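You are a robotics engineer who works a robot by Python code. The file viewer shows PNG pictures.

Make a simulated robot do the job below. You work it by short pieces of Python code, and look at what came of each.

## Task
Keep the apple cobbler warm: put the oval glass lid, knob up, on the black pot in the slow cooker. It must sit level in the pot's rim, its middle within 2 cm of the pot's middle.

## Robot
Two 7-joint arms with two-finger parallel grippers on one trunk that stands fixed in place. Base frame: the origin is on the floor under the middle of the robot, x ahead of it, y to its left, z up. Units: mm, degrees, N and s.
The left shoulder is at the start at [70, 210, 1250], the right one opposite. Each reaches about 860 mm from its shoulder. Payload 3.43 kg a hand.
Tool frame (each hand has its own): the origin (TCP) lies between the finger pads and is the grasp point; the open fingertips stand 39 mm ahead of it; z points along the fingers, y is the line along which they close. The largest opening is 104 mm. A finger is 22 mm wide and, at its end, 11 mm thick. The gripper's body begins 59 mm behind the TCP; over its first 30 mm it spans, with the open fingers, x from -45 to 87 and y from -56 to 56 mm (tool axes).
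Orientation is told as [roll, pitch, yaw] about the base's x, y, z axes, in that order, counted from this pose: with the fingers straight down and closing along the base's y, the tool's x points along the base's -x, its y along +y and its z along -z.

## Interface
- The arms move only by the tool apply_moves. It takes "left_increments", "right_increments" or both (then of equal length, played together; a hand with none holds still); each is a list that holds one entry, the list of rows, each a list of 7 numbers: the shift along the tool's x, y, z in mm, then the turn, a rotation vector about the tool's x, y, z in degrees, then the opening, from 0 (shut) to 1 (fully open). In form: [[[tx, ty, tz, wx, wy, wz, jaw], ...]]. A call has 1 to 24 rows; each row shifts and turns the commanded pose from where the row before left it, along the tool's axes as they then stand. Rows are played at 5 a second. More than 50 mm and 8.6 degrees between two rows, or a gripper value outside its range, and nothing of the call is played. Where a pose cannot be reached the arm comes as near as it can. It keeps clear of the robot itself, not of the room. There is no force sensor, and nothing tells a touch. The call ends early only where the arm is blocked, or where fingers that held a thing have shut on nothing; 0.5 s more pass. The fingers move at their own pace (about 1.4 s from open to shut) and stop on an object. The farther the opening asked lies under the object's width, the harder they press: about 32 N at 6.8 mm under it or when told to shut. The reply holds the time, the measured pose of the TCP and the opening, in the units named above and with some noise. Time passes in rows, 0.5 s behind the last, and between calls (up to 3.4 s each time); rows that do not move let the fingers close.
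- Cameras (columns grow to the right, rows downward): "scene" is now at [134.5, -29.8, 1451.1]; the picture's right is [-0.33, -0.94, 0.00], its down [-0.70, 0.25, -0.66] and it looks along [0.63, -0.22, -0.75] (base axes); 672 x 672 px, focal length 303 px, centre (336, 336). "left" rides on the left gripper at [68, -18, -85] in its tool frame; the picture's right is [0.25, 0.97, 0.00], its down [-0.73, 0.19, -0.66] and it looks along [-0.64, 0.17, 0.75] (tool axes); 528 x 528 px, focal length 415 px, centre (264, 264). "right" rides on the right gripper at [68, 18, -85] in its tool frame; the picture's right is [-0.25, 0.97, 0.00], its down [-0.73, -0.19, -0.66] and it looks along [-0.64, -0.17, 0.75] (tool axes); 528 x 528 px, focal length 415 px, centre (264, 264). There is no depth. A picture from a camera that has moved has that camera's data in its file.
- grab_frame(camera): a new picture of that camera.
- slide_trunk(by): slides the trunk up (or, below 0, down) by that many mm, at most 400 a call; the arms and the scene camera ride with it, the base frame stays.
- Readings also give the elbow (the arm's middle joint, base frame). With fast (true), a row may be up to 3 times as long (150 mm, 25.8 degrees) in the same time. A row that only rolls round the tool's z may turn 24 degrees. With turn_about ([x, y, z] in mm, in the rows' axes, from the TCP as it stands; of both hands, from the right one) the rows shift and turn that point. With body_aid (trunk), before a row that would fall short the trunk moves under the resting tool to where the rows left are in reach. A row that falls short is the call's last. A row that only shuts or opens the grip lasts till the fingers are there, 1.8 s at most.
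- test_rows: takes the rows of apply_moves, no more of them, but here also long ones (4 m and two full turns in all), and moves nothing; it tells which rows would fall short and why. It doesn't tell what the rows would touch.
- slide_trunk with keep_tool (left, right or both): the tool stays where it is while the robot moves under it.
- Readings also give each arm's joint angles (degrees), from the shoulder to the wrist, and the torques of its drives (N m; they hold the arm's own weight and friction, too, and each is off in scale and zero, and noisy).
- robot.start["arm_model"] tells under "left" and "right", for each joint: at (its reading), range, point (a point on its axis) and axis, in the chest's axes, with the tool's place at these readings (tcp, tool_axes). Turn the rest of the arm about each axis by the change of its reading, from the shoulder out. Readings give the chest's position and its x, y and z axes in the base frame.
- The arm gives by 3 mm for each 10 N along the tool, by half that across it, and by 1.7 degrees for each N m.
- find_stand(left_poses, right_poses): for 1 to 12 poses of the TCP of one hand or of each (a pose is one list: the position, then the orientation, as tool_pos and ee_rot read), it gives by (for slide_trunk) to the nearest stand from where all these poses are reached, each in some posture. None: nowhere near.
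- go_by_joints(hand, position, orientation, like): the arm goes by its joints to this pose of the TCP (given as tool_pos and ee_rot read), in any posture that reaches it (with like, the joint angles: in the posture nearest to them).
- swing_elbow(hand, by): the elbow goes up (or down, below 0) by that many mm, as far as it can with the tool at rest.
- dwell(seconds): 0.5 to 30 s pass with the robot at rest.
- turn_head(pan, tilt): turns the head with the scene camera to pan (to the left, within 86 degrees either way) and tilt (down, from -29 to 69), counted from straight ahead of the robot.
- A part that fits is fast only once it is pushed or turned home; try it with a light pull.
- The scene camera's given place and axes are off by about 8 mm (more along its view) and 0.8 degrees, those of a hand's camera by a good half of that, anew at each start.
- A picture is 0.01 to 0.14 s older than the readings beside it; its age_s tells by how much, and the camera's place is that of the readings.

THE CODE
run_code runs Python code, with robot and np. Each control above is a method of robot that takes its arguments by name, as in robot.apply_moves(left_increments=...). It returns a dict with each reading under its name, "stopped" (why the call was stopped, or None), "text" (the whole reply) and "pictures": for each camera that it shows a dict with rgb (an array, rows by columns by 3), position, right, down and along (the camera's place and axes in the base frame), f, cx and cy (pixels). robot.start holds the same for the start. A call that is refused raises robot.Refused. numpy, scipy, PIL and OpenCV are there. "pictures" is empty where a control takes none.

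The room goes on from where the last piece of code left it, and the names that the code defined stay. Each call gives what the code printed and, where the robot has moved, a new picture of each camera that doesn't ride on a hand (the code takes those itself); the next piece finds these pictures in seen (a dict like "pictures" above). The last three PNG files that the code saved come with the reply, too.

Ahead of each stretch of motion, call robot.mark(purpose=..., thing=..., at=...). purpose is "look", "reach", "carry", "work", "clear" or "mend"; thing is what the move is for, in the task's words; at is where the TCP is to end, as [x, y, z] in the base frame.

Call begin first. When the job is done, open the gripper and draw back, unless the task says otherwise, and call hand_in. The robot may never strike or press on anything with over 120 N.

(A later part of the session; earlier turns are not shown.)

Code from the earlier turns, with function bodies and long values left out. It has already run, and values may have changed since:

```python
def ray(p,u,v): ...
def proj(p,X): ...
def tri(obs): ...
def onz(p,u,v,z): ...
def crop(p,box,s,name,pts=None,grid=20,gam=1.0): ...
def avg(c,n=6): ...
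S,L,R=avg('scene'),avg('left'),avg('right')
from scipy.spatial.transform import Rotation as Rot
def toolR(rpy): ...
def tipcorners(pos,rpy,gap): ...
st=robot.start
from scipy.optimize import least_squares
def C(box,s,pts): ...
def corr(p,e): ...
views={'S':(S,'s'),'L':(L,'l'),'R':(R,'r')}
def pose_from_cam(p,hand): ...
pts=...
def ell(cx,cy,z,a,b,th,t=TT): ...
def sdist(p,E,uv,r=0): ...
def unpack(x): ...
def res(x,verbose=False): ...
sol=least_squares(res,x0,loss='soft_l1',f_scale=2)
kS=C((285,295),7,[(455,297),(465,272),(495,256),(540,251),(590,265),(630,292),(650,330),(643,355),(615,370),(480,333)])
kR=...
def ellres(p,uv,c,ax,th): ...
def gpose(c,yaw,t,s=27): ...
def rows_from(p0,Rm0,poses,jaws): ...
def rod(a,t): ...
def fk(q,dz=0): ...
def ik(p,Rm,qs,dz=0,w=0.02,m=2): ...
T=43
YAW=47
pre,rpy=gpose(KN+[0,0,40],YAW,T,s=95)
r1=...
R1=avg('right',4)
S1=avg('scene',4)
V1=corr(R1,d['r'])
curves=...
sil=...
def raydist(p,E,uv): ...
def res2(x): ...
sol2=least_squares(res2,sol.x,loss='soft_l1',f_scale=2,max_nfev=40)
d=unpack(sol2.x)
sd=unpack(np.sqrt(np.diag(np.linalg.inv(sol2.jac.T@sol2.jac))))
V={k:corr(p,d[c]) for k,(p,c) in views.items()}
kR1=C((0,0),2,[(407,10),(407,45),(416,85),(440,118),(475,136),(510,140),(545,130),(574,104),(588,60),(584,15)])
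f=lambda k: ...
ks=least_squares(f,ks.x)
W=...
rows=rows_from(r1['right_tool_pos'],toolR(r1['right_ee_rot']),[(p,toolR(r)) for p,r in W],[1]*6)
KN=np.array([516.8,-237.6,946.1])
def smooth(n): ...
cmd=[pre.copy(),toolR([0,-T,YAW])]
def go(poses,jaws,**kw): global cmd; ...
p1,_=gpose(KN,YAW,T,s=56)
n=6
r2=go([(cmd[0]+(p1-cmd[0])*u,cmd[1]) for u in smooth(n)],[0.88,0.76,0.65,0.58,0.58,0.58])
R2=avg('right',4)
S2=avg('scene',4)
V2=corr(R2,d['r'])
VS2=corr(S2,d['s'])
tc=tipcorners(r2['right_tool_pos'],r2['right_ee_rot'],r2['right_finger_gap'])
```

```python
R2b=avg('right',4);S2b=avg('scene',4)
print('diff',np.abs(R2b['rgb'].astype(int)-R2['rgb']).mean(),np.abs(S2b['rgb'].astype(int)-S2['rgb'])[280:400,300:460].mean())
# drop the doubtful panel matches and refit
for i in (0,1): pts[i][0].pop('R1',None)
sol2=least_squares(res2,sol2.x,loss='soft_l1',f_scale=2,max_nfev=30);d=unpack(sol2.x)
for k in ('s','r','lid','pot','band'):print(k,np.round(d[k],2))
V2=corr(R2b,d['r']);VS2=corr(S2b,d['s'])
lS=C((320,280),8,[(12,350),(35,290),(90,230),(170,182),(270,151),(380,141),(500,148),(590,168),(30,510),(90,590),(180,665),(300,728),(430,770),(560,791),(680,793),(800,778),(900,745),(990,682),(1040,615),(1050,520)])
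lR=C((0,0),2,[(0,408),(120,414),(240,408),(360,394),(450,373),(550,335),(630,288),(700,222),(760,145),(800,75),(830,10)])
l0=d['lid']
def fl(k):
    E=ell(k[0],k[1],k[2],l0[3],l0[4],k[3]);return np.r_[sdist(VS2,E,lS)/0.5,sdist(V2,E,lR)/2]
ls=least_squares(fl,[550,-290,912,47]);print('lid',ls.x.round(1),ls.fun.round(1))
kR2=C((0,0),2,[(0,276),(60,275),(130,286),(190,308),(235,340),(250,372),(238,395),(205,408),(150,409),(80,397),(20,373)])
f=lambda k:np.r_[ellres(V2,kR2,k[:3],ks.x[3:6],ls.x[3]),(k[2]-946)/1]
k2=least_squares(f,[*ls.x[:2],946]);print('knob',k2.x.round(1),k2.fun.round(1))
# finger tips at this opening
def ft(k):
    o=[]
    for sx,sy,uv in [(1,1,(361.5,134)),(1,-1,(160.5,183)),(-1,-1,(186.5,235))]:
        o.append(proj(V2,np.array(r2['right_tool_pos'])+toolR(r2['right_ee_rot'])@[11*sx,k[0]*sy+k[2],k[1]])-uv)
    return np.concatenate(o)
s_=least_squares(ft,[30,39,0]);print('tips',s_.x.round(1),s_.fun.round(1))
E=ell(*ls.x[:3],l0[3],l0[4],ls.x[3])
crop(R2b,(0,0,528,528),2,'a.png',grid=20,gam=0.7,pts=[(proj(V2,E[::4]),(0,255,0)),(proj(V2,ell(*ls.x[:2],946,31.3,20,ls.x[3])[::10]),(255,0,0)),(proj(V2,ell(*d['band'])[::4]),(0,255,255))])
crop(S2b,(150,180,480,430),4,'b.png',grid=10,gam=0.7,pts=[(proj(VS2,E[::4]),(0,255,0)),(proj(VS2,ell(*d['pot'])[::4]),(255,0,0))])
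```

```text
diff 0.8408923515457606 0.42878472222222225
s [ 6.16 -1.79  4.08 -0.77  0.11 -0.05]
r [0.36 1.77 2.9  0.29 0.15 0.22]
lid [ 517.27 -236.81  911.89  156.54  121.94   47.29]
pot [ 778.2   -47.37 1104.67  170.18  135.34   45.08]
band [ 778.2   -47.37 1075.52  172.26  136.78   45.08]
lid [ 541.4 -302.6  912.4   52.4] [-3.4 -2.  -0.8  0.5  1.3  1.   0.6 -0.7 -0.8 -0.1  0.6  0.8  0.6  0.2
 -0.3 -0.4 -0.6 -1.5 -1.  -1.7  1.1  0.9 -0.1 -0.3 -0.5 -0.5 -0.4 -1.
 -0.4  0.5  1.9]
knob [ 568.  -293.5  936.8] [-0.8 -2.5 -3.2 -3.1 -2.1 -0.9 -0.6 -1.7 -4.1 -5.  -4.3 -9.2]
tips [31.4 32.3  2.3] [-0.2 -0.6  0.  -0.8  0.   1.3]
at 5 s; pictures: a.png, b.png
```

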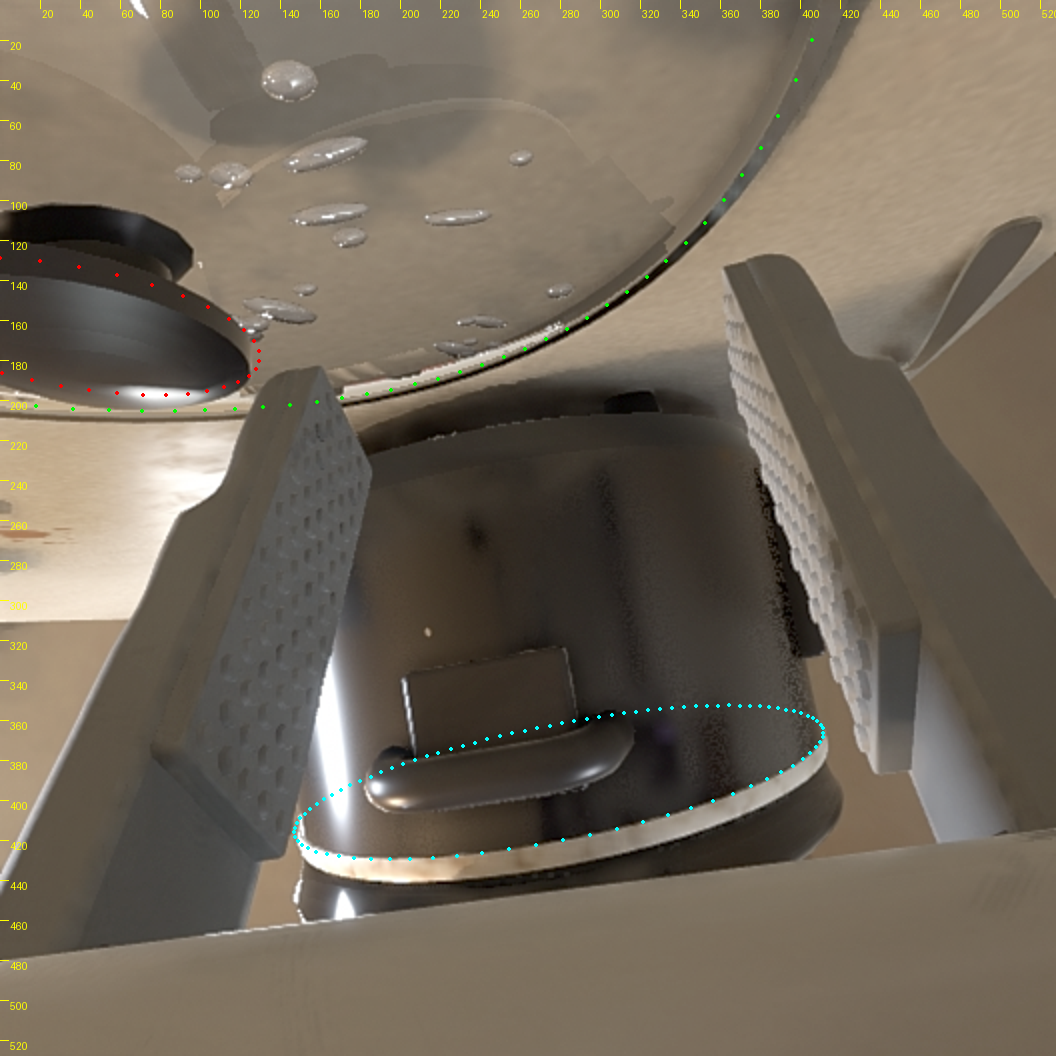

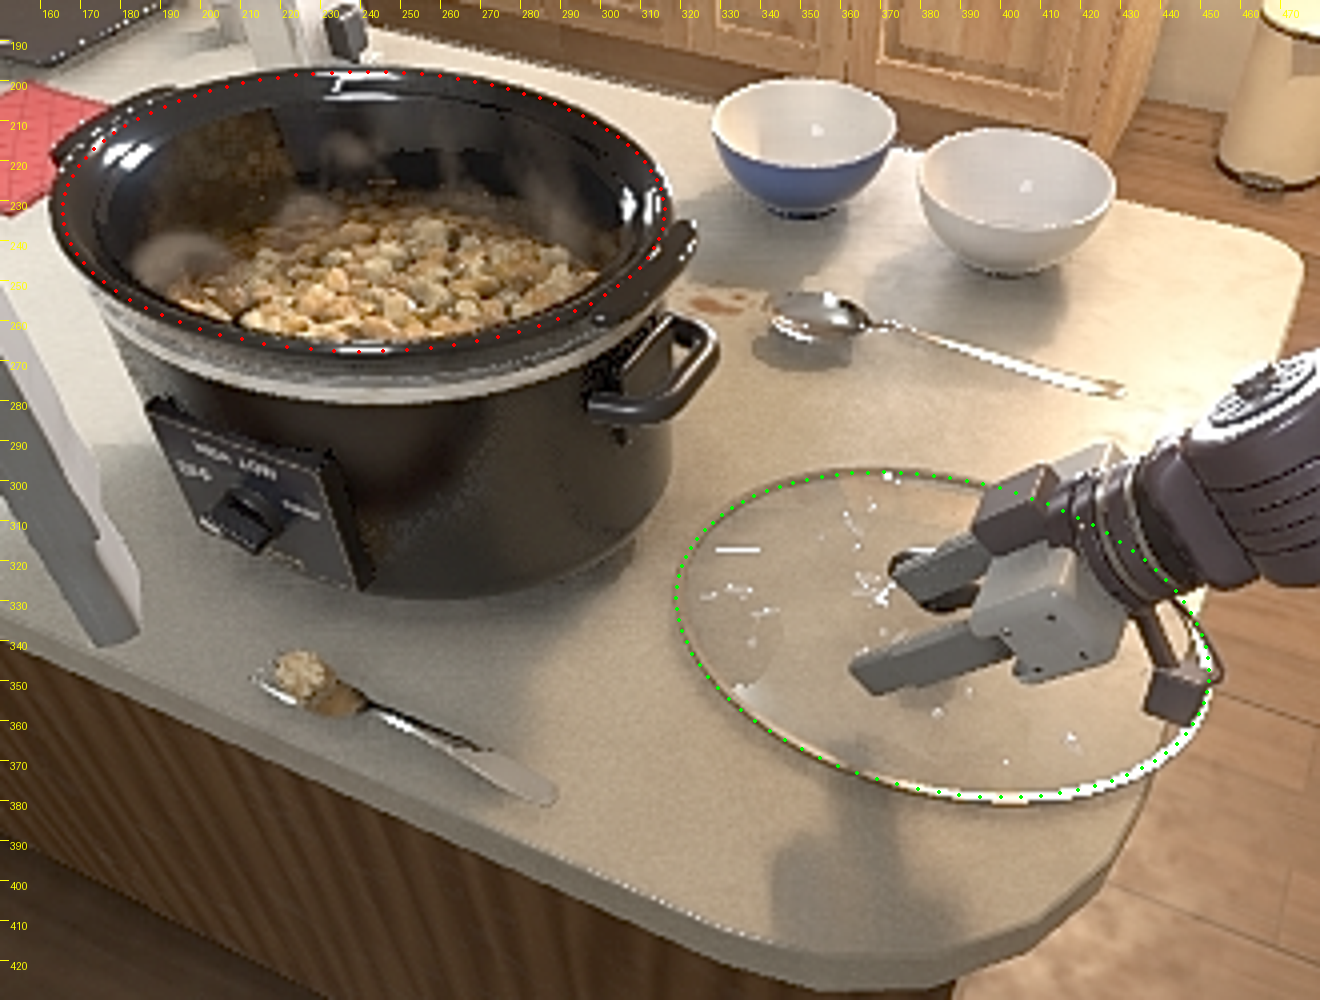

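```python
def ontool(p,r,uv,x):
    o,dd=ray(p,*uv);Rm=toolR(r['right_ee_rot']);o=Rm.T@(o-np.array(r['right_tool_pos']));dd=Rm.T@dd
    return (o+dd*(x-o[0])/dd[0]).round(1)
V1=corr(R1,d['r']);V0=corr(R,d['r'])
for p,r in ((R,st),(R1,r1),(R2b,r2)): print('cam in tool',(toolR(r['right_ee_rot']).T@(p['position']-np.array(r['right_tool_pos']))).round(1))
for uv,x in [((432,103.5),11),((431.7,168),-11),((103.5,185.5),11),((132,234.5),-11),((65,408),-11),((8,360),11)]:print('open',ontool(V0,st,uv,x))
for uv,x in [((361.5,134),11),((365,197),-11),((438,313),11),((436.5,386),-11),((160.5,183),11),((186.5,235),-11),((142,428),-11),((90,380),11)]:print('60',ontool(V2,r2,uv,x))
DP=d['P'][9:]
def move_pts(k,P):
    M=Rot.from_euler('z',k[2]-l0[5],degrees=True).as_matrix();return (P-[l0[0],l0[1],0])@M.T+[k[0],k[1],0]
ob=C((0,0),2,[(288,80),(327,153),(521,158),(457,217)])
def fl2(k):
    E=ell(k[0],k[1],l0[2],l0[3],l0[4],k[2]);return np.r_[sdist(VS2,E,lS)/0.5,sdist(V2,E,lR)/2,((proj(V2,move_pts(k,DP[10:14]))-ob)/2).ravel()]
l2=least_squares(fl2,[541,-302,52],loss='soft_l1');print(l2.x.round(1),l2.fun.round(1))
crop(S2b,(315,280,465,400),8,'b.png',grid=10,gam=0.9,pts=[(proj(VS2,move_pts(l2.x,DP)),(255,0,0)),(proj(VS2,ell(*l2.x[:2],946,31.3,20,l2.x[2])[::10]),(0,255,255))])
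crop(R2b,(0,0,320,240),4,'a.png',grid=20,gam=0.7,pts=[(proj(V2,move_pts(l2.x,DP)),(0,255,0)),(proj(V2,ell(*l2.x[:2],946,31.3,20,l2.x[2])[::10]),(255,0,0)),(proj(V2,ell(*l2.x[:2],929,15,15,l2.x[2])[::10]),(0,255,255))])
```

```text
cam in tool [ 68.6  16.8 -85.1]
cam in tool [ 68.7  18.5 -85.4]
cam in tool [ 69.9  19.3 -84.3]
open [11.  53.  37.6]
open [-11.   53.2  38.7]
open [ 11.  -52.6  37.6]
open [-11.  -53.6  39.4]
open [-11.  -53.1 -30.7]
open [ 11.  -51.6 -32.6]
60 [11.  33.6 31.9]
60 [-11.   32.6  32.6]
60 [ 11.   33.5 -37.6]
60 [-11.   33.6 -37.5]
60 [ 11.  -29.1  31.8]
60 [-11.  -29.3  33.1]
60 [-11.  -29.3 -37.7]
60 [ 11.  -28.7 -39.6]
[ 543.  -300.5   48.8] [-4.8 -4.  -3.  -1.5 -0.3  0.1  0.3 -0.4 -0.8  0.1  0.8  0.6  0.1 -0.6
 -1.2 -1.2 -1.1 -0.9  0.9  1.5  0.7  0.4 -0.7 -0.7 -0.7 -0.4  0.1 -0.2
  0.4  1.2  2.5 -0.1 -0.3 -0.3 -0.8 -0.  -0.8  0.4 -2.2]
at 5 s; pictures: b.png, a.png
```

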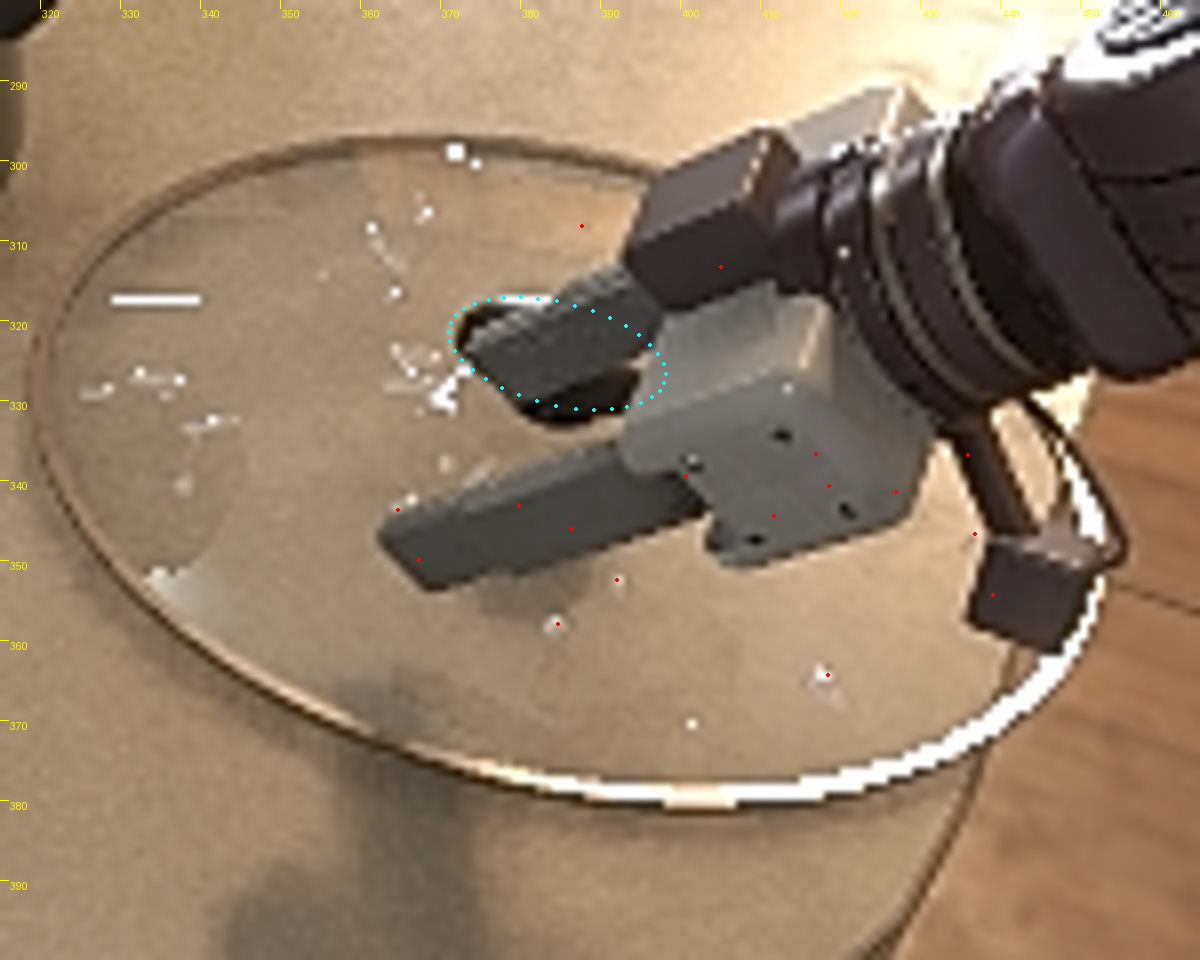

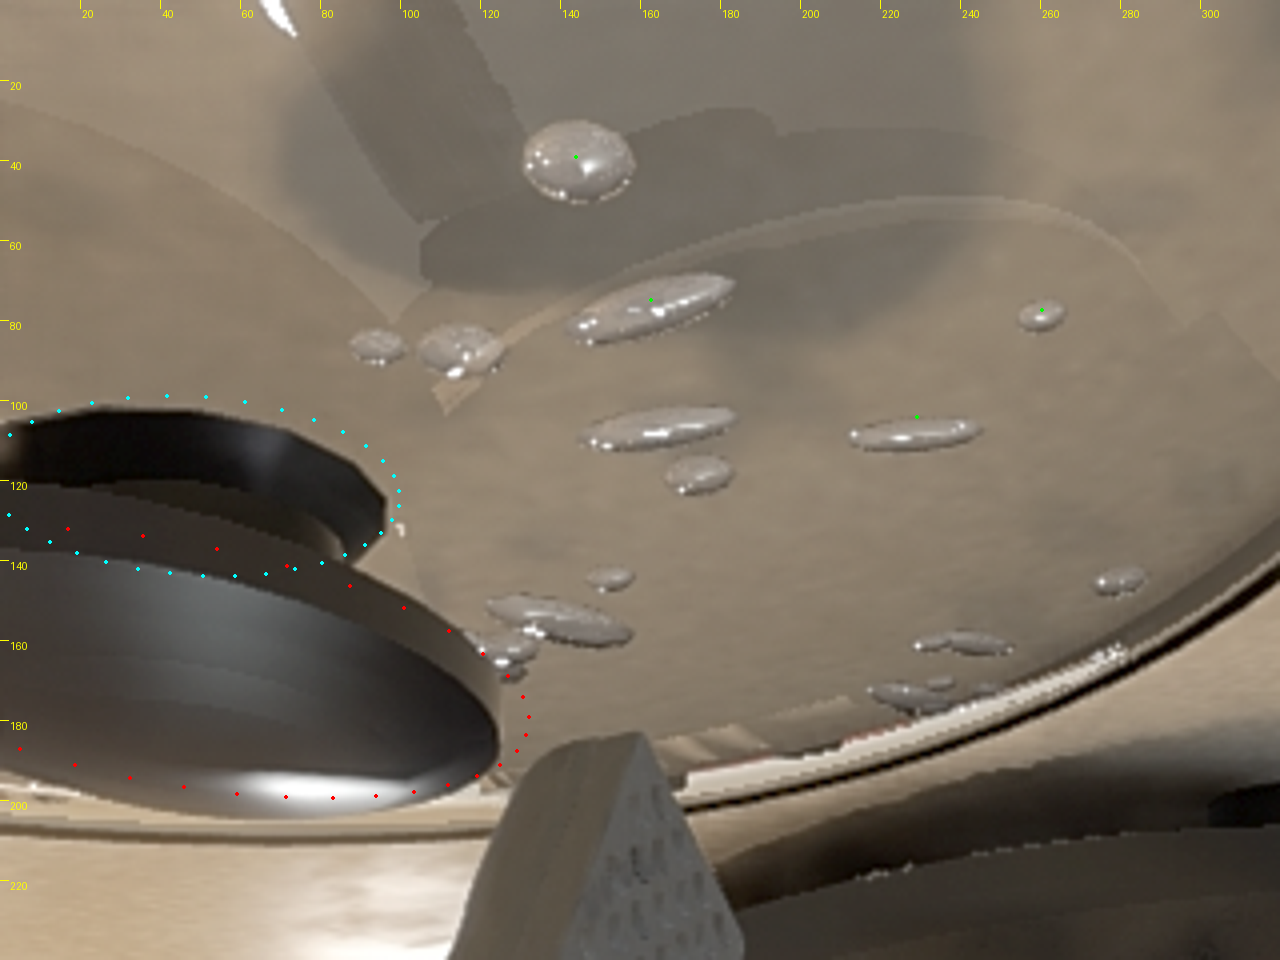

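```python
from scipy.spatial.transform import Slerp
KN=np.array([542.5,-301.3,946.5]);YAW=50
Rg=toolR([0,-T,YAW]);Pg=KN-Rg@[2,0,21.5]
def bez(P,u):
    P=[np.array(p,float) for p in P]
    while len(P)>1:P=[a+(b-a)*u for a,b in zip(P[:-1],P[1:])]
    return P[0]
def slerp(A,B,u): return Slerp([0,1],Rot.from_matrix([A,B]))(np.clip(u,0,1)).as_matrix()
B=[cmd[0],cmd[0]+[6,-12,18],Pg+[0,0,52],Pg+[0,0,35],Pg]
fp=np.array([[x,y,z] for x in np.linspace(-11,11,5) for y in (-41,-35,-30,30,35,41) for z in np.linspace(0,30,7)])
for u in np.linspace(0,1,15):
    p=bez(B,u);Q=slerp(cmd[1],Rg,u*1.3);Fp=p+fp@Q.T
    loc=(Fp-KN)@Rot.from_euler('z',YAW,degrees=True).as_matrix()
    rr=(np.hypot(loc[:,0]/31.5,loc[:,1]/20)-1)*20
    print(round(u,2),p.round(0),'clear',np.hypot(np.maximum(rr,0),np.maximum(Fp[:,2]-954,0)).min().round(1),'low',Fp[:,2].min().round(1))
poses=[(bez(B,u),slerp(cmd[1],Rg,u*1.3)) for u in smooth(10)]
Rp=toolR([0,-T,45])
ext=[(Pg+[0,0,120],Rg),(Pg+[40,40,240],Rg),(np.array([778,-47.5,1175])-Rp@[2,0,19],Rp),(np.array([778,-47.5,1130])-Rp@[2,0,19],Rp)]
print(robot.test_rows(right_increments=[rows_from(cmd[0],cmd[1],poses+ext,[0.58]*14)])['text'])
```

```text
0.0 [ 491. -266.  987.] clear 3.8 low 957.6
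0.07 [ 493. -270.  992.] clear 8.5 low 962.5
0.14 [ 497. -274.  996.] clear 12.8 low 966.8
0.21 [ 502. -280. 1000.] clear 16.3 low 970.3
0.29 [ 507. -285. 1002.] clear 18.9 low 972.9
0.36 [ 512. -291. 1004.] clear 20.4 low 974.4
0.43 [ 517. -296. 1004.] clear 20.9 low 974.9
0.5 [ 522. -300. 1004.] clear 20.2 low 974.2
0.57 [ 526. -304. 1002.] clear 18.3 low 972.3
0.64 [ 529. -307.  999.] clear 15.4 low 969.1
0.71 [ 531. -309.  994.] clear 12.4 low 964.6
0.79 [ 533. -310.  988.] clear 9.6 low 958.9
0.86 [ 534. -311.  981.] clear 9.5 low 951.8
0.93 [ 534. -311.  973.] clear 9.9 low 943.6
1.0 [ 534. -311.  964.] clear 10.0 low 934.1
every row is in reach
at 5 s; pictures: scene
```

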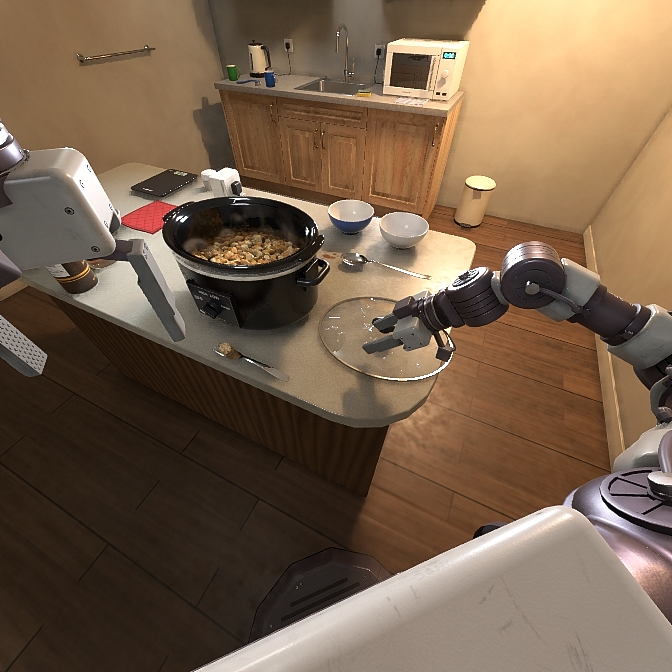

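```python
robot.mark(purpose="reach",thing="knob of the oval glass lid",at=[float(v) for v in Pg.round(1)])
r3=go(poses,[0.58]*len(poses))
R3=avg('right',4);S3=avg('scene',4)
V3=corr(R3,d['r']);VS3=corr(S3,d['s'])
print('cam in tool',(toolR(r3['right_ee_rot']).T@(R3['position']-np.array(r3['right_tool_pos']))).round(1))
E=ell(*KN[:2],912,l0[3],l0[4],YAW)
crop(R3,(0,0,528,528),2,'a.png',grid=20,gam=0.7,pts=[(proj(V3,E[::4]),(0,255,0)),(proj(V3,ell(*KN,31.3,20,YAW)[::10]),(255,0,0)),(proj(V3,ell(*KN,31.3,20,YAW)[::90]),(255,255,0)),(proj(V3,move_pts(l2.x,DP)),(0,255,255))])
crop(S3,(315,280,465,400),8,'b.png',grid=10,gam=0.9,pts=[(proj(VS3,E[::4]),(0,255,0)),(proj(VS3,ell(*KN,31.3,20,YAW)[::10]),(0,255,255))])
```

```text
stopped None
{'time': 7.6, 'right_tool_pos': [531.8, -312.6, 964.9], 'right_ee_rot': [-0.2, -43.1, 50.1], 'right_finger_gap': 59.9, 'right_joint angles': [40.4, 65.2, -36.8, 101.6, -60.4, 1.3, 62.8], 'right_joint torques': [14.06, 10.94, 7.42, 2.25, 1.56, 0.3, 0.06], 'right_elbow': [194.7, -524.6, 1138.3], "right joints allow a turn about the tool's z of": [110.0, -240.0], 'chest position': [5.0, -1.6, 1250.2]}
cmd [ 534.  -311.4  963.6]
cam in tool [ 68.2  16.5 -84.2]
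at 8 s; pictures: scene, a.png, b.png
```

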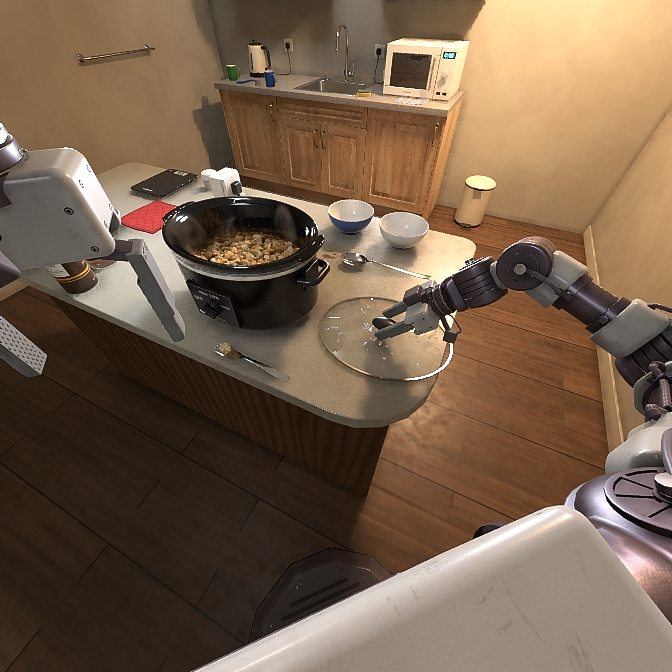

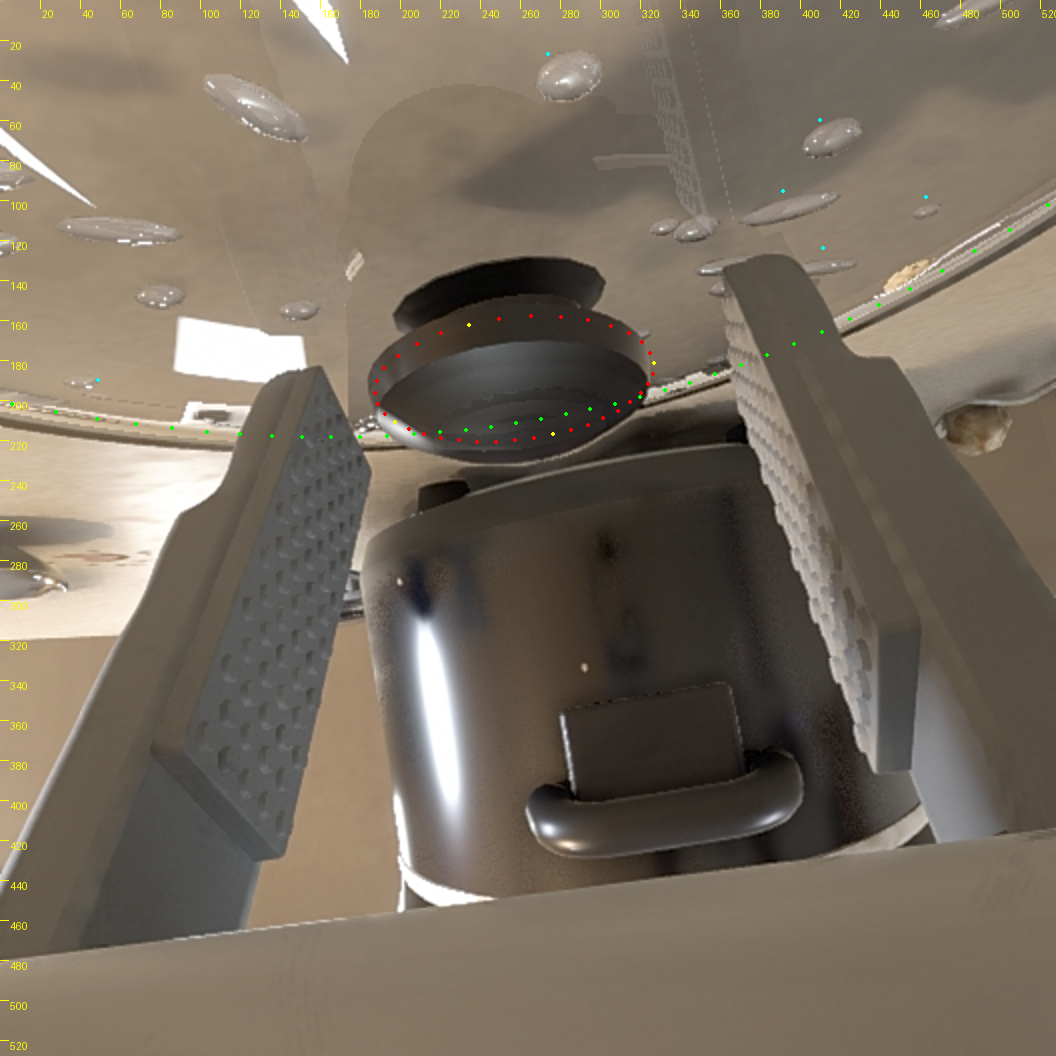

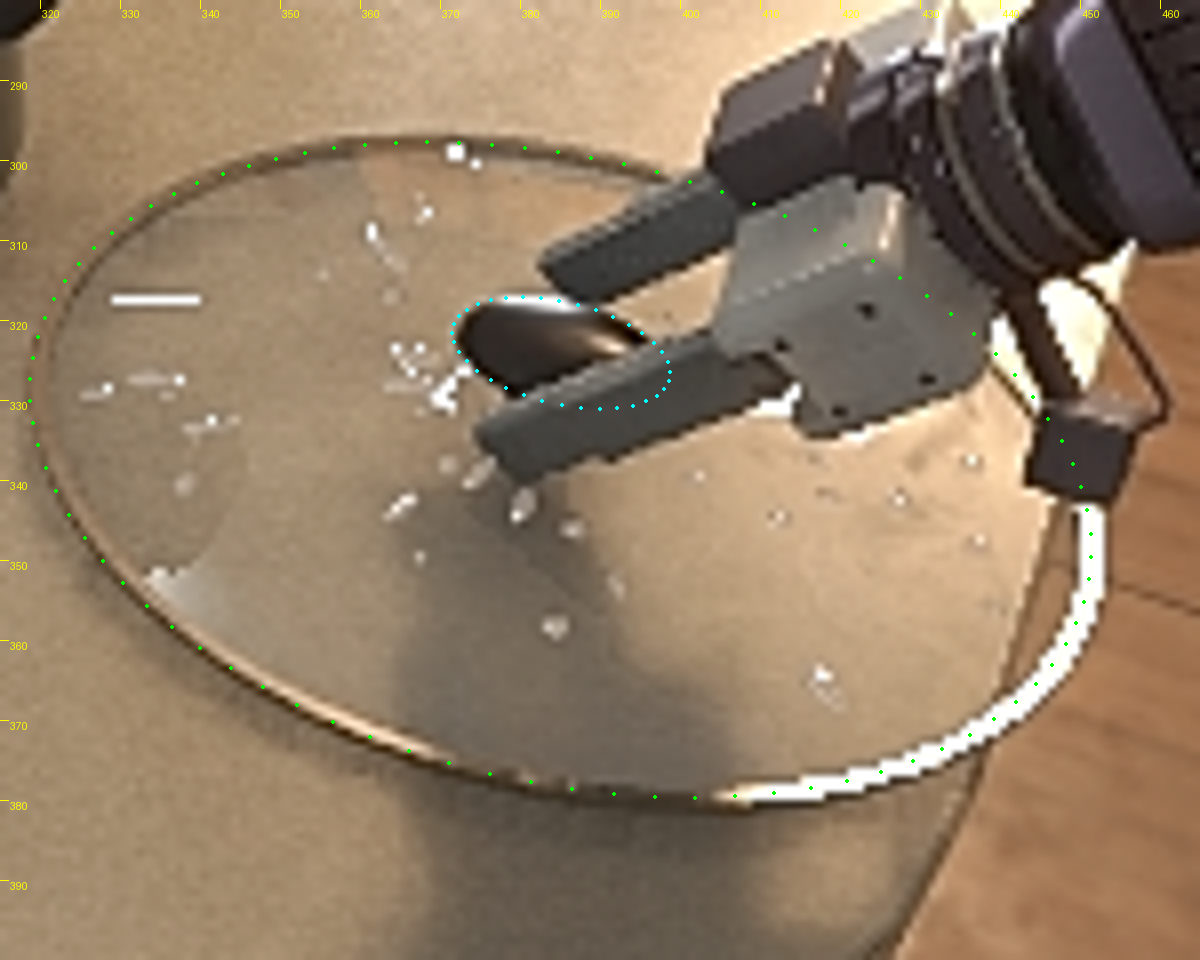

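```python
# nominal camera in tool frame, from the mean of the views
Ms=[toolR(r['right_ee_rot']).T@np.stack([p['right'],p['down'],p['along']],1) for p,r in ((R,st),(R1,r1),(R2b,r2),(R3,r3))]
Mt=Rot.from_matrix(Ms).mean().as_matrix();print(Mt.T.round(3))
def camat(p,Q,rgb=None):
    M=Q@Mt;c={'position':np.array(p)+Q@[68,18,-85],'right':M[:,0],'down':M[:,1],'along':M[:,2],'f':415.1,'cx':264.,'cy':264.,'rgb':rgb}
    return corr(c,d['r'])
CT=camat([0,0,0],np.eye(3))
for uv,x in [((432,103.5),11),((431.7,168),-11),((103.5,185.5),11),((132,234.5),-11),((361.5,134),11),((160.5,183),11),((186.5,235),-11)]:
    o,dd=ray(CT,*uv);print((o+dd*(x-o[0])/dd[0]).round(1))
C3=camat(*cmd)
ob3=C((0,0),2,[(569,76),(832,137),(790,208),(927,210),(826,267),(82,384)]);idx3=[7,10,11,12,13,16]
rim3=C((0,0),2,[(0,408),(100,431),(200,440),(700,376),(850,320),(950,270),(1050,206)])
up=C((0,0),2,[(378,405),(410,372),(460,350),(530,340),(590,347),(635,368)]);lo=C((0,0),2,[(368,376),(390,342),(440,312),(520,295),(590,304),(635,330)])
def f3(k):
    P=move_pts(k,DP[idx3])+[0,0,k[3]]
    return np.r_[((proj(C3,P)-ob3)/3).ravel(),sdist(C3,ell(k[0],k[1],l0[2]+k[3],l0[3],l0[4],k[2]),rim3)/2,sdist(C3,ell(k[0],k[1],k[4],k[6],k[7],k[2]),up),sdist(C3,ell(k[0],k[1],k[5],k[6],k[7],k[2]),lo),(k[6]-31)/1,(k[7]-20)/0.5]
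s3=least_squares(f3,[542.5,-301,50,0,949,944,31,20],loss='soft_l1');print(s3.x.round(1),s3.fun.round(1))
print('knob in tool',(cmd[1].T@(np.array([s3.x[0],s3.x[1],s3.x[4:6].mean()])-cmd[0])).round(1))
```

```text
[[-0.253  0.968  0.   ]
 [-0.729 -0.19  -0.657]
 [-0.636 -0.166  0.754]]
[11.  53.6 35.7]
[-11.   54.1  37.3]
[ 11.  -50.3  35.7]
[-11.  -51.6  37.9]
[11.  32.1 27.5]
[ 11.  -28.6  27.6]
[-11.  -29.2  29.9]
[ 5.456e+02 -2.983e+02  4.980e+01  9.000e-01  9.483e+02  9.429e+02
  3.280e+01  2.000e+01] [ -5.6   0.8  -3.5   0.1  -2.1  -0.5  -0.5  -0.4  -0.7  -1.5 -34.7 -14.9
  -0.6   0.8   0.1  -2.6  -1.6  -1.   -1.3   0.3  -0.    0.8   0.5  -1.1
  -2.8   1.8  -1.2  -0.5   0.9   0.4  -0.1   1.8  -0.1]
knob in tool [-0.5 -0.5 25.1]
at 8 s; pictures: none, as the robot has not moved
```

```python
o,dd=ray(CT,361.5,134);tipT=o+dd*(11-o[0])/dd[0];tipW=cmd[0]+cmd[1]@tipT;print(tipW)
mk=np.array([tipW-[0,0,2*h] for h in range(0,8)])
q=dict(R3);a=R3['rgb'].astype(float);q['rgb']=np.clip((a-60)*3,0,255).astype(np.uint8)
crop(q,(300,60,420,160),9,'a.png',grid=10,pts=[(proj(C3,mk),(255,0,0))])
```

```text
[ 516.30607086 -282.58414857  935.98436526]
at 8 s; pictures: a.png
```

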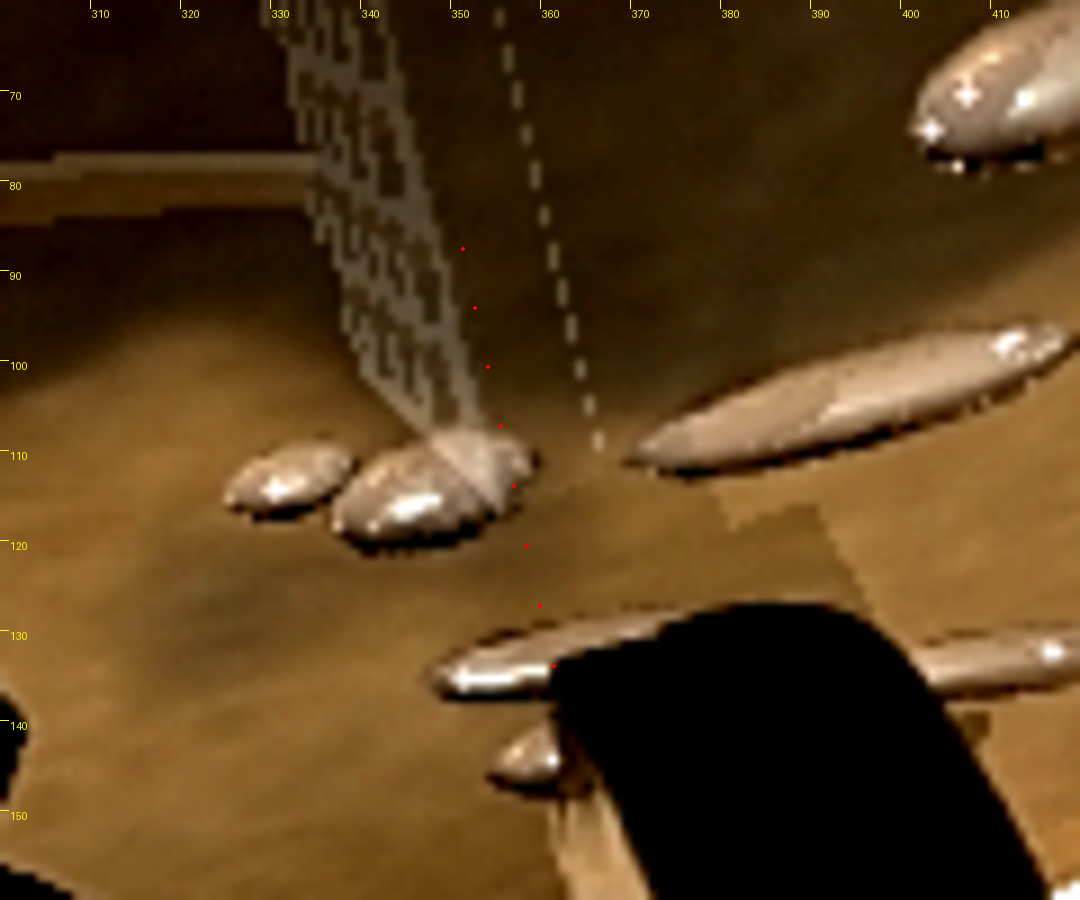

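```python
fw=np.array([np.cos(np.radians(50)),np.sin(np.radians(50)),0]);Z=np.array([0,0,1.])
p=cmd[0].copy()
poses=[(p+fw*3-Z*0.2,Rg),(p+fw*6.5-Z*1.2,Rg),(p+fw*8-Z*2.4,Rg),(p+fw*8-Z*2.9,Rg),(p+fw*8-Z*2.9,Rg)]
robot.mark(purpose="reach",thing="knob of the oval glass lid",at=[float(v) for v in poses[-1][0].round(1)])
r4=go(poses,[0.54,0.49,0.44,0.40,0.0])
R4=avg('right',4);S4=avg('scene',4)
C4=camat(*cmd);VS4=corr(S4,d['s'])
k=s3.x
crop(R4,(0,0,528,528),2,'a.png',grid=20,gam=0.7,pts=[(proj(C4,ell(k[0],k[1],l0[2]+k[3],l0[3],l0[4],k[2])[::4]),(0,255,0)),(proj(C4,ell(k[0],k[1],k[4],k[6],k[7],k[2])[::10]),(255,0,0))])
crop(S4,(315,280,465,400),8,'b.png',grid=10,gam=0.9)
```

```text
stopped None
{'time': 9.8, 'right_tool_pos': [540.6, -305.0, 961.2], 'right_ee_rot': [0.2, -43.2, 49.9], 'right_finger_gap': 39.2, 'right_joint angles': [41.3, 63.4, -37.4, 100.4, -60.9, 0.4, 62.6], 'right_joint torques': [13.81, 9.48, 7.08, 3.08, 1.32, 0.5, 0.05], 'right_elbow': [204.8, -520.6, 1134.7], "right joints allow a turn about the tool's z of": [110.0, -240.0], 'chest position': [3.9, -1.6, 1249.8]}
cmd [ 539.2 -305.3  960.7]
at 10 s; pictures: scene, a.png, b.png
```

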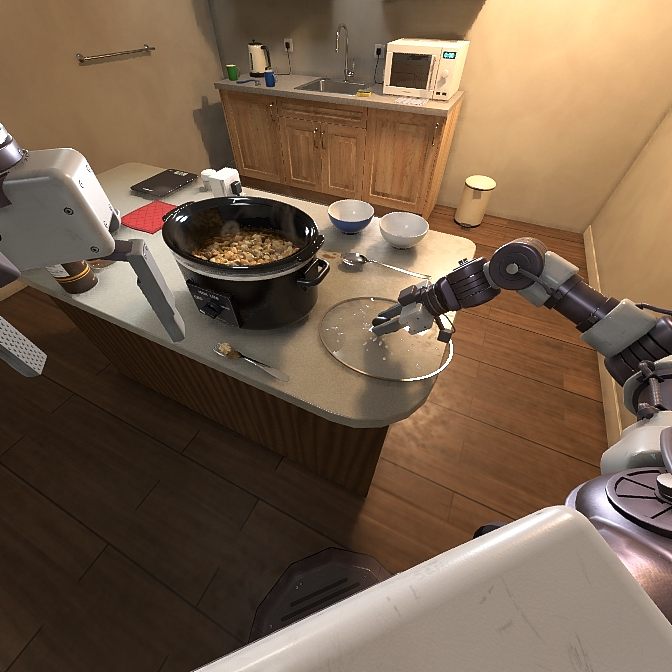

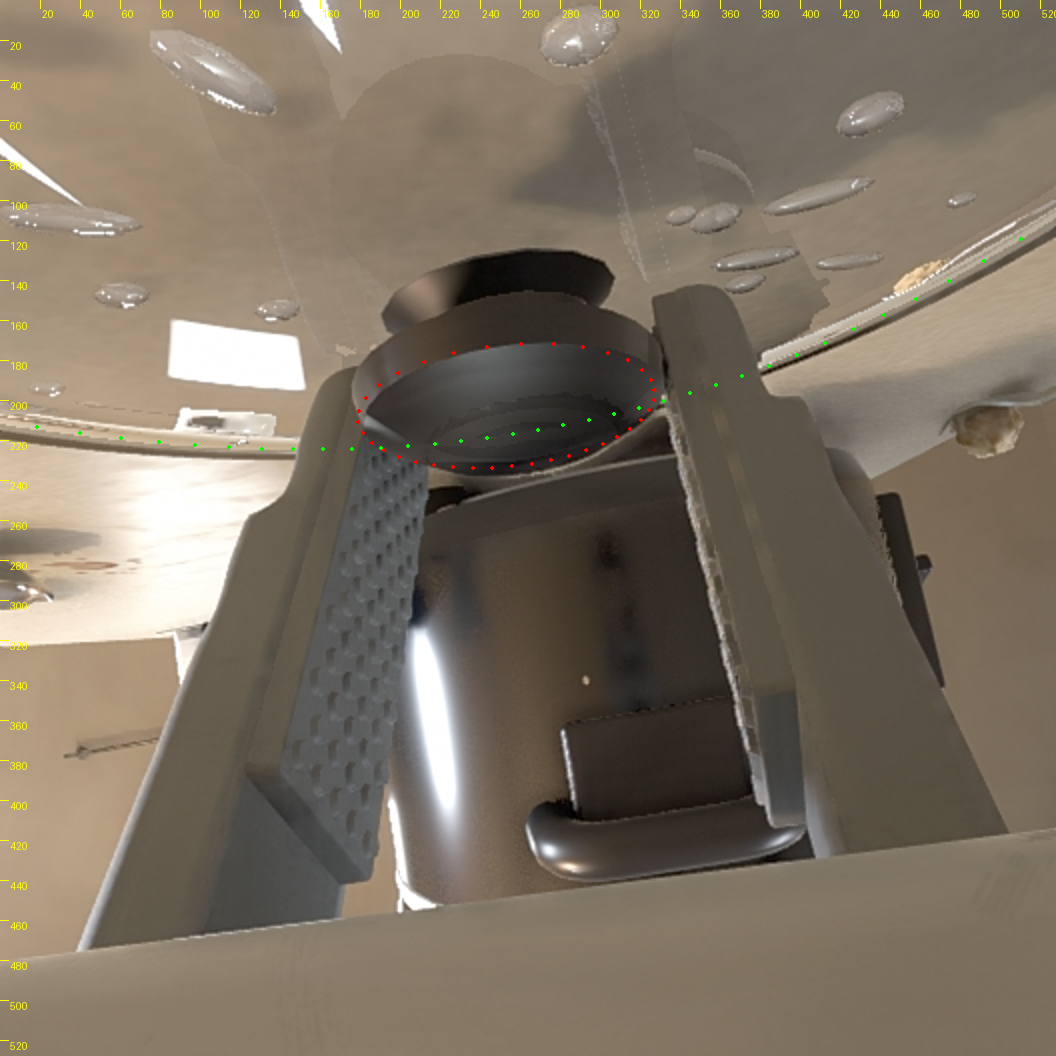

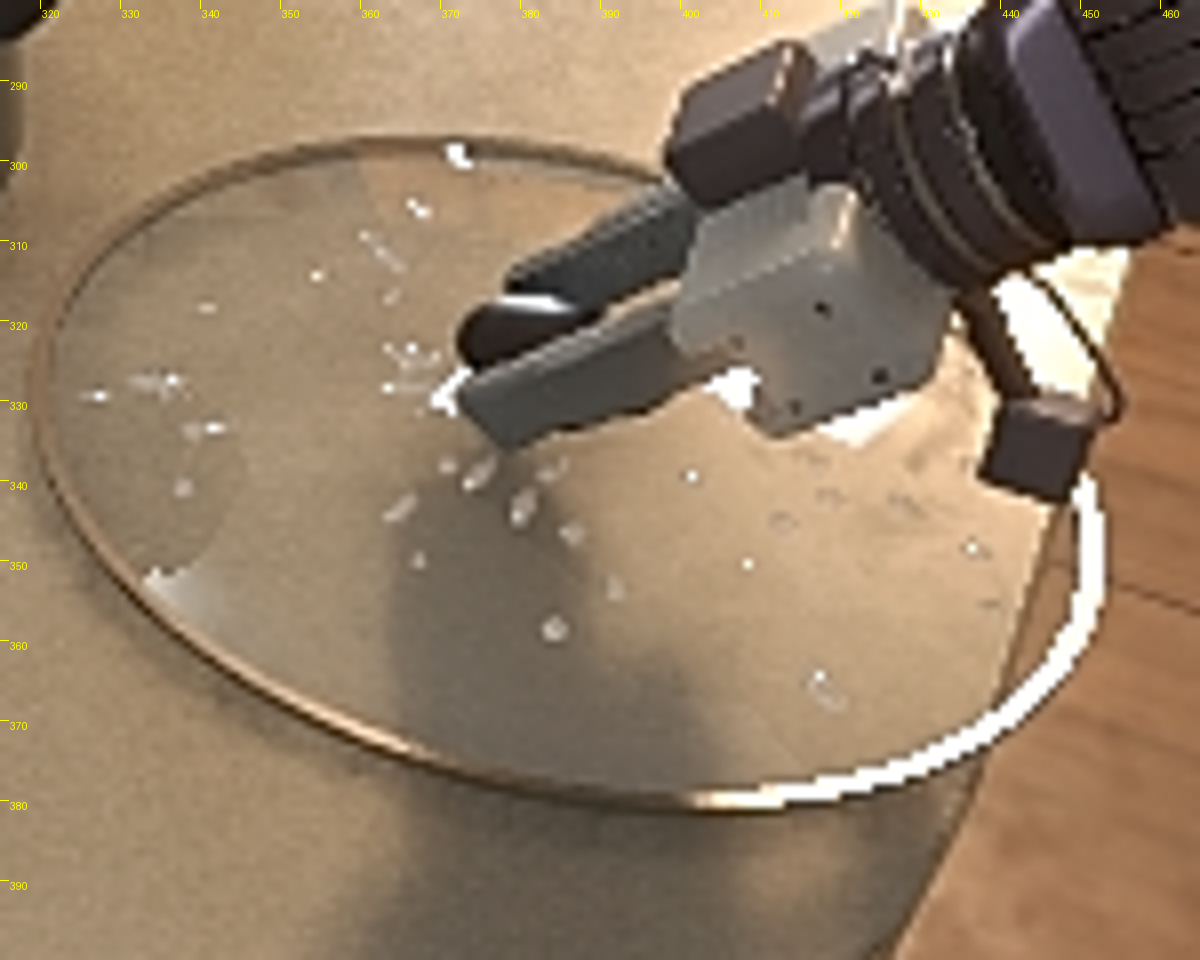

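```python
VS=corr(S,d['s'])
H,e=tri([(V1,245,282.5),(V2,250,385),(C4,332,423),(VS,150+1040/6,180+565/6),(V0,380+290/5,200+430/5)]);print('handle',H,e)
PC=d['pot'][:3];ax=np.array([np.cos(np.radians(45)),np.sin(np.radians(45)),0]);lat=np.array([-ax[1],ax[0],0])
print((H-PC)@ax,(H-PC)@lat)
G,e=tri([(V1,256,360.5),(VS,150+980/6,180+418/6),(V0,380+465/5,200+655/5)]);print('lug',G,e,(G-PC)@ax,(G-PC)@lat)
LID=np.array([544.5,-299.5,912.3])
lidT=cmd[1].T@(LID-cmd[0]);print('lid in tool',lidT)
Pgrasp=cmd[0].copy()
obst=np.vstack([ell(PC[0],PC[1],z,176,141,45)[::3] for z in np.arange(930,1111,10)]+[[H+lat*s-ax*8+Z*dz for s in np.linspace(-45,45,10) for dz in(-8,0,8)],[G+lat*s-ax*8+Z*dz for s in np.linspace(-45,45,10) for dz in(-5,0,5)]])
def clear(c,yaw):
    loc=(obst-c)@Rot.from_euler('z',yaw,degrees=True).as_matrix()
    rho=np.hypot(loc[:,0]/160,loc[:,1]/125);r=np.hypot(loc[:,0],loc[:,1])
    return np.hypot(np.maximum(r-r/rho,0),np.maximum(np.abs(loc[:,2])-5,0)).min()
c1=LID-fw*22+Z*50
cE=np.array([PC[0],PC[1],1128.])
Bc=[c1,c1-fw*50+Z*45,c1-fw*95+Z*205,c1-fw*10+Z*230,cE+Z*45-ax*30,cE+Z*30,cE]
for u in np.linspace(0,1,21):
    c=bez(Bc,u);print(round(u,2),c.round(0),clear(c,50-5*u).round(0))
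```

```text
handle [ 636.5 -185.  1046.7] [array([-4.2,  1. ]), array([-5.3,  4.2]), array([ 7.7, -2.9]), array([-1. ,  0.6]), array([ 0. , -0.3])]
-197.5171460630142 2.881825852450019
lug [ 648.3 -172.4 1102.4] [array([ 3. , -2.2]), array([0.4, 0.5]), array([-1.1,  3.4])] -180.26374060206246 3.4475112773992915
lid in tool [27.2487191  -0.37507119 40.75253807]
0.0 [ 530. -316.  962.] 30.0
0.05 [ 521. -327.  980.] 44.0
0.1 [ 513. -337. 1002.] 41.0
0.15 [ 508. -343. 1027.] 36.0
0.2 [ 506. -346. 1053.] 38.0
0.25 [ 509. -343. 1077.] 39.0
0.3 [ 516. -335. 1100.] 41.0
0.35 [ 528. -322. 1119.] 24.0
0.4 [ 545. -303. 1135.] 22.0
0.45 [ 566. -279. 1148.] 33.0
0.5 [ 591. -252. 1157.] 42.0
0.55 [ 619. -222. 1163.] 48.0
0.6 [ 647. -190. 1166.] 51.0
0.65 [ 676. -159. 1166.] 51.0
0.7 [ 703. -129. 1165.] 50.0
0.75 [ 727. -103. 1161.] 46.0
0.8 [ 747.  -81. 1157.] 42.0
0.85 [ 762.  -65. 1151.] 36.0
0.9 [ 772.  -54. 1144.] 30.0
0.95 [ 777.  -49. 1136.] 26.0
1.0 [ 778.  -47. 1128.] 21.0
at 10 s; pictures: none, as the robot has not moved
```

```python
Bc=[c1,c1-fw*45+Z*55,c1-fw*110+Z*225,c1-fw*30+Z*245,cE+Z*50-ax*30,cE+Z*30,cE]
print('min clear',min(clear(bez(Bc,u),50-5*u) for u in np.linspace(0,0.9,60)))
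def lidpose(c,yaw,t=T):
    Q=toolR([0,-t,yaw]);return (np.array(c)-Q@lidT,Q)
lift=[lidpose(bez([LID,LID+Z*20,c1],u),50) for u in smooth(5)]
carry=[lidpose(bez(Bc,u),50-5*min(1,u*1.2)) for u in smooth(19)]
tx=robot.test_rows(right_increments=[rows_from(cmd[0],cmd[1],lift+carry,[0]*24)])['text'];print(tx)
if tx.startswith('every'):
    robot.mark(purpose="carry",thing="oval glass lid",at=[float(v) for v in lidpose([PC[0],PC[1],1099],45)[0].round(1)])
    r5=go(lift,[0]*5)
    R5=avg('right',4);S5=avg('scene',4)
    crop(R5,(0,0,528,528),2,'a.png',grid=20,gam=0.7,pts=[(proj(C4,ell(k[0],k[1],l0[2]+k[3],l0[3],l0[4],k[2])[::4]),(0,255,0)),(proj(C4,ell(k[0],k[1],k[4],k[6],k[7],k[2])[::10]),(255,0,0))])
    crop(S5,(305,270,495,410),6,'b.png',grid=10,gam=0.9,pts=[(proj(corr(S5,d['s']),ell(*c1,l0[3],l0[4],50)[::4]),(0,255,0))])
```

```text
min clear 29.957557860093004
every row is in reach
stopped None
{'time': 11.2, 'right_tool_pos': [525.7, -322.4, 1009.6], 'right_ee_rot': [0.3, -43.2, 49.7], 'right_finger_gap': 39.2, 'right_joint angles': [44.5, 68.2, -34.4, 104.7, -65.5, 4.5, 67.6], 'right_joint torques': [16.71, 10.09, 9.73, 1.6, 2.82, 0.77, -0.04], 'right_elbow': [192.2, -531.8, 1161.5], "right joints allow a turn about the tool's z of": [110.0, -240.0], 'chest position': [4.3, -1.8, 1249.7]}
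cmd [ 525.  -322.1 1010.7]
at 11 s; pictures: scene, a.png, b.png
```

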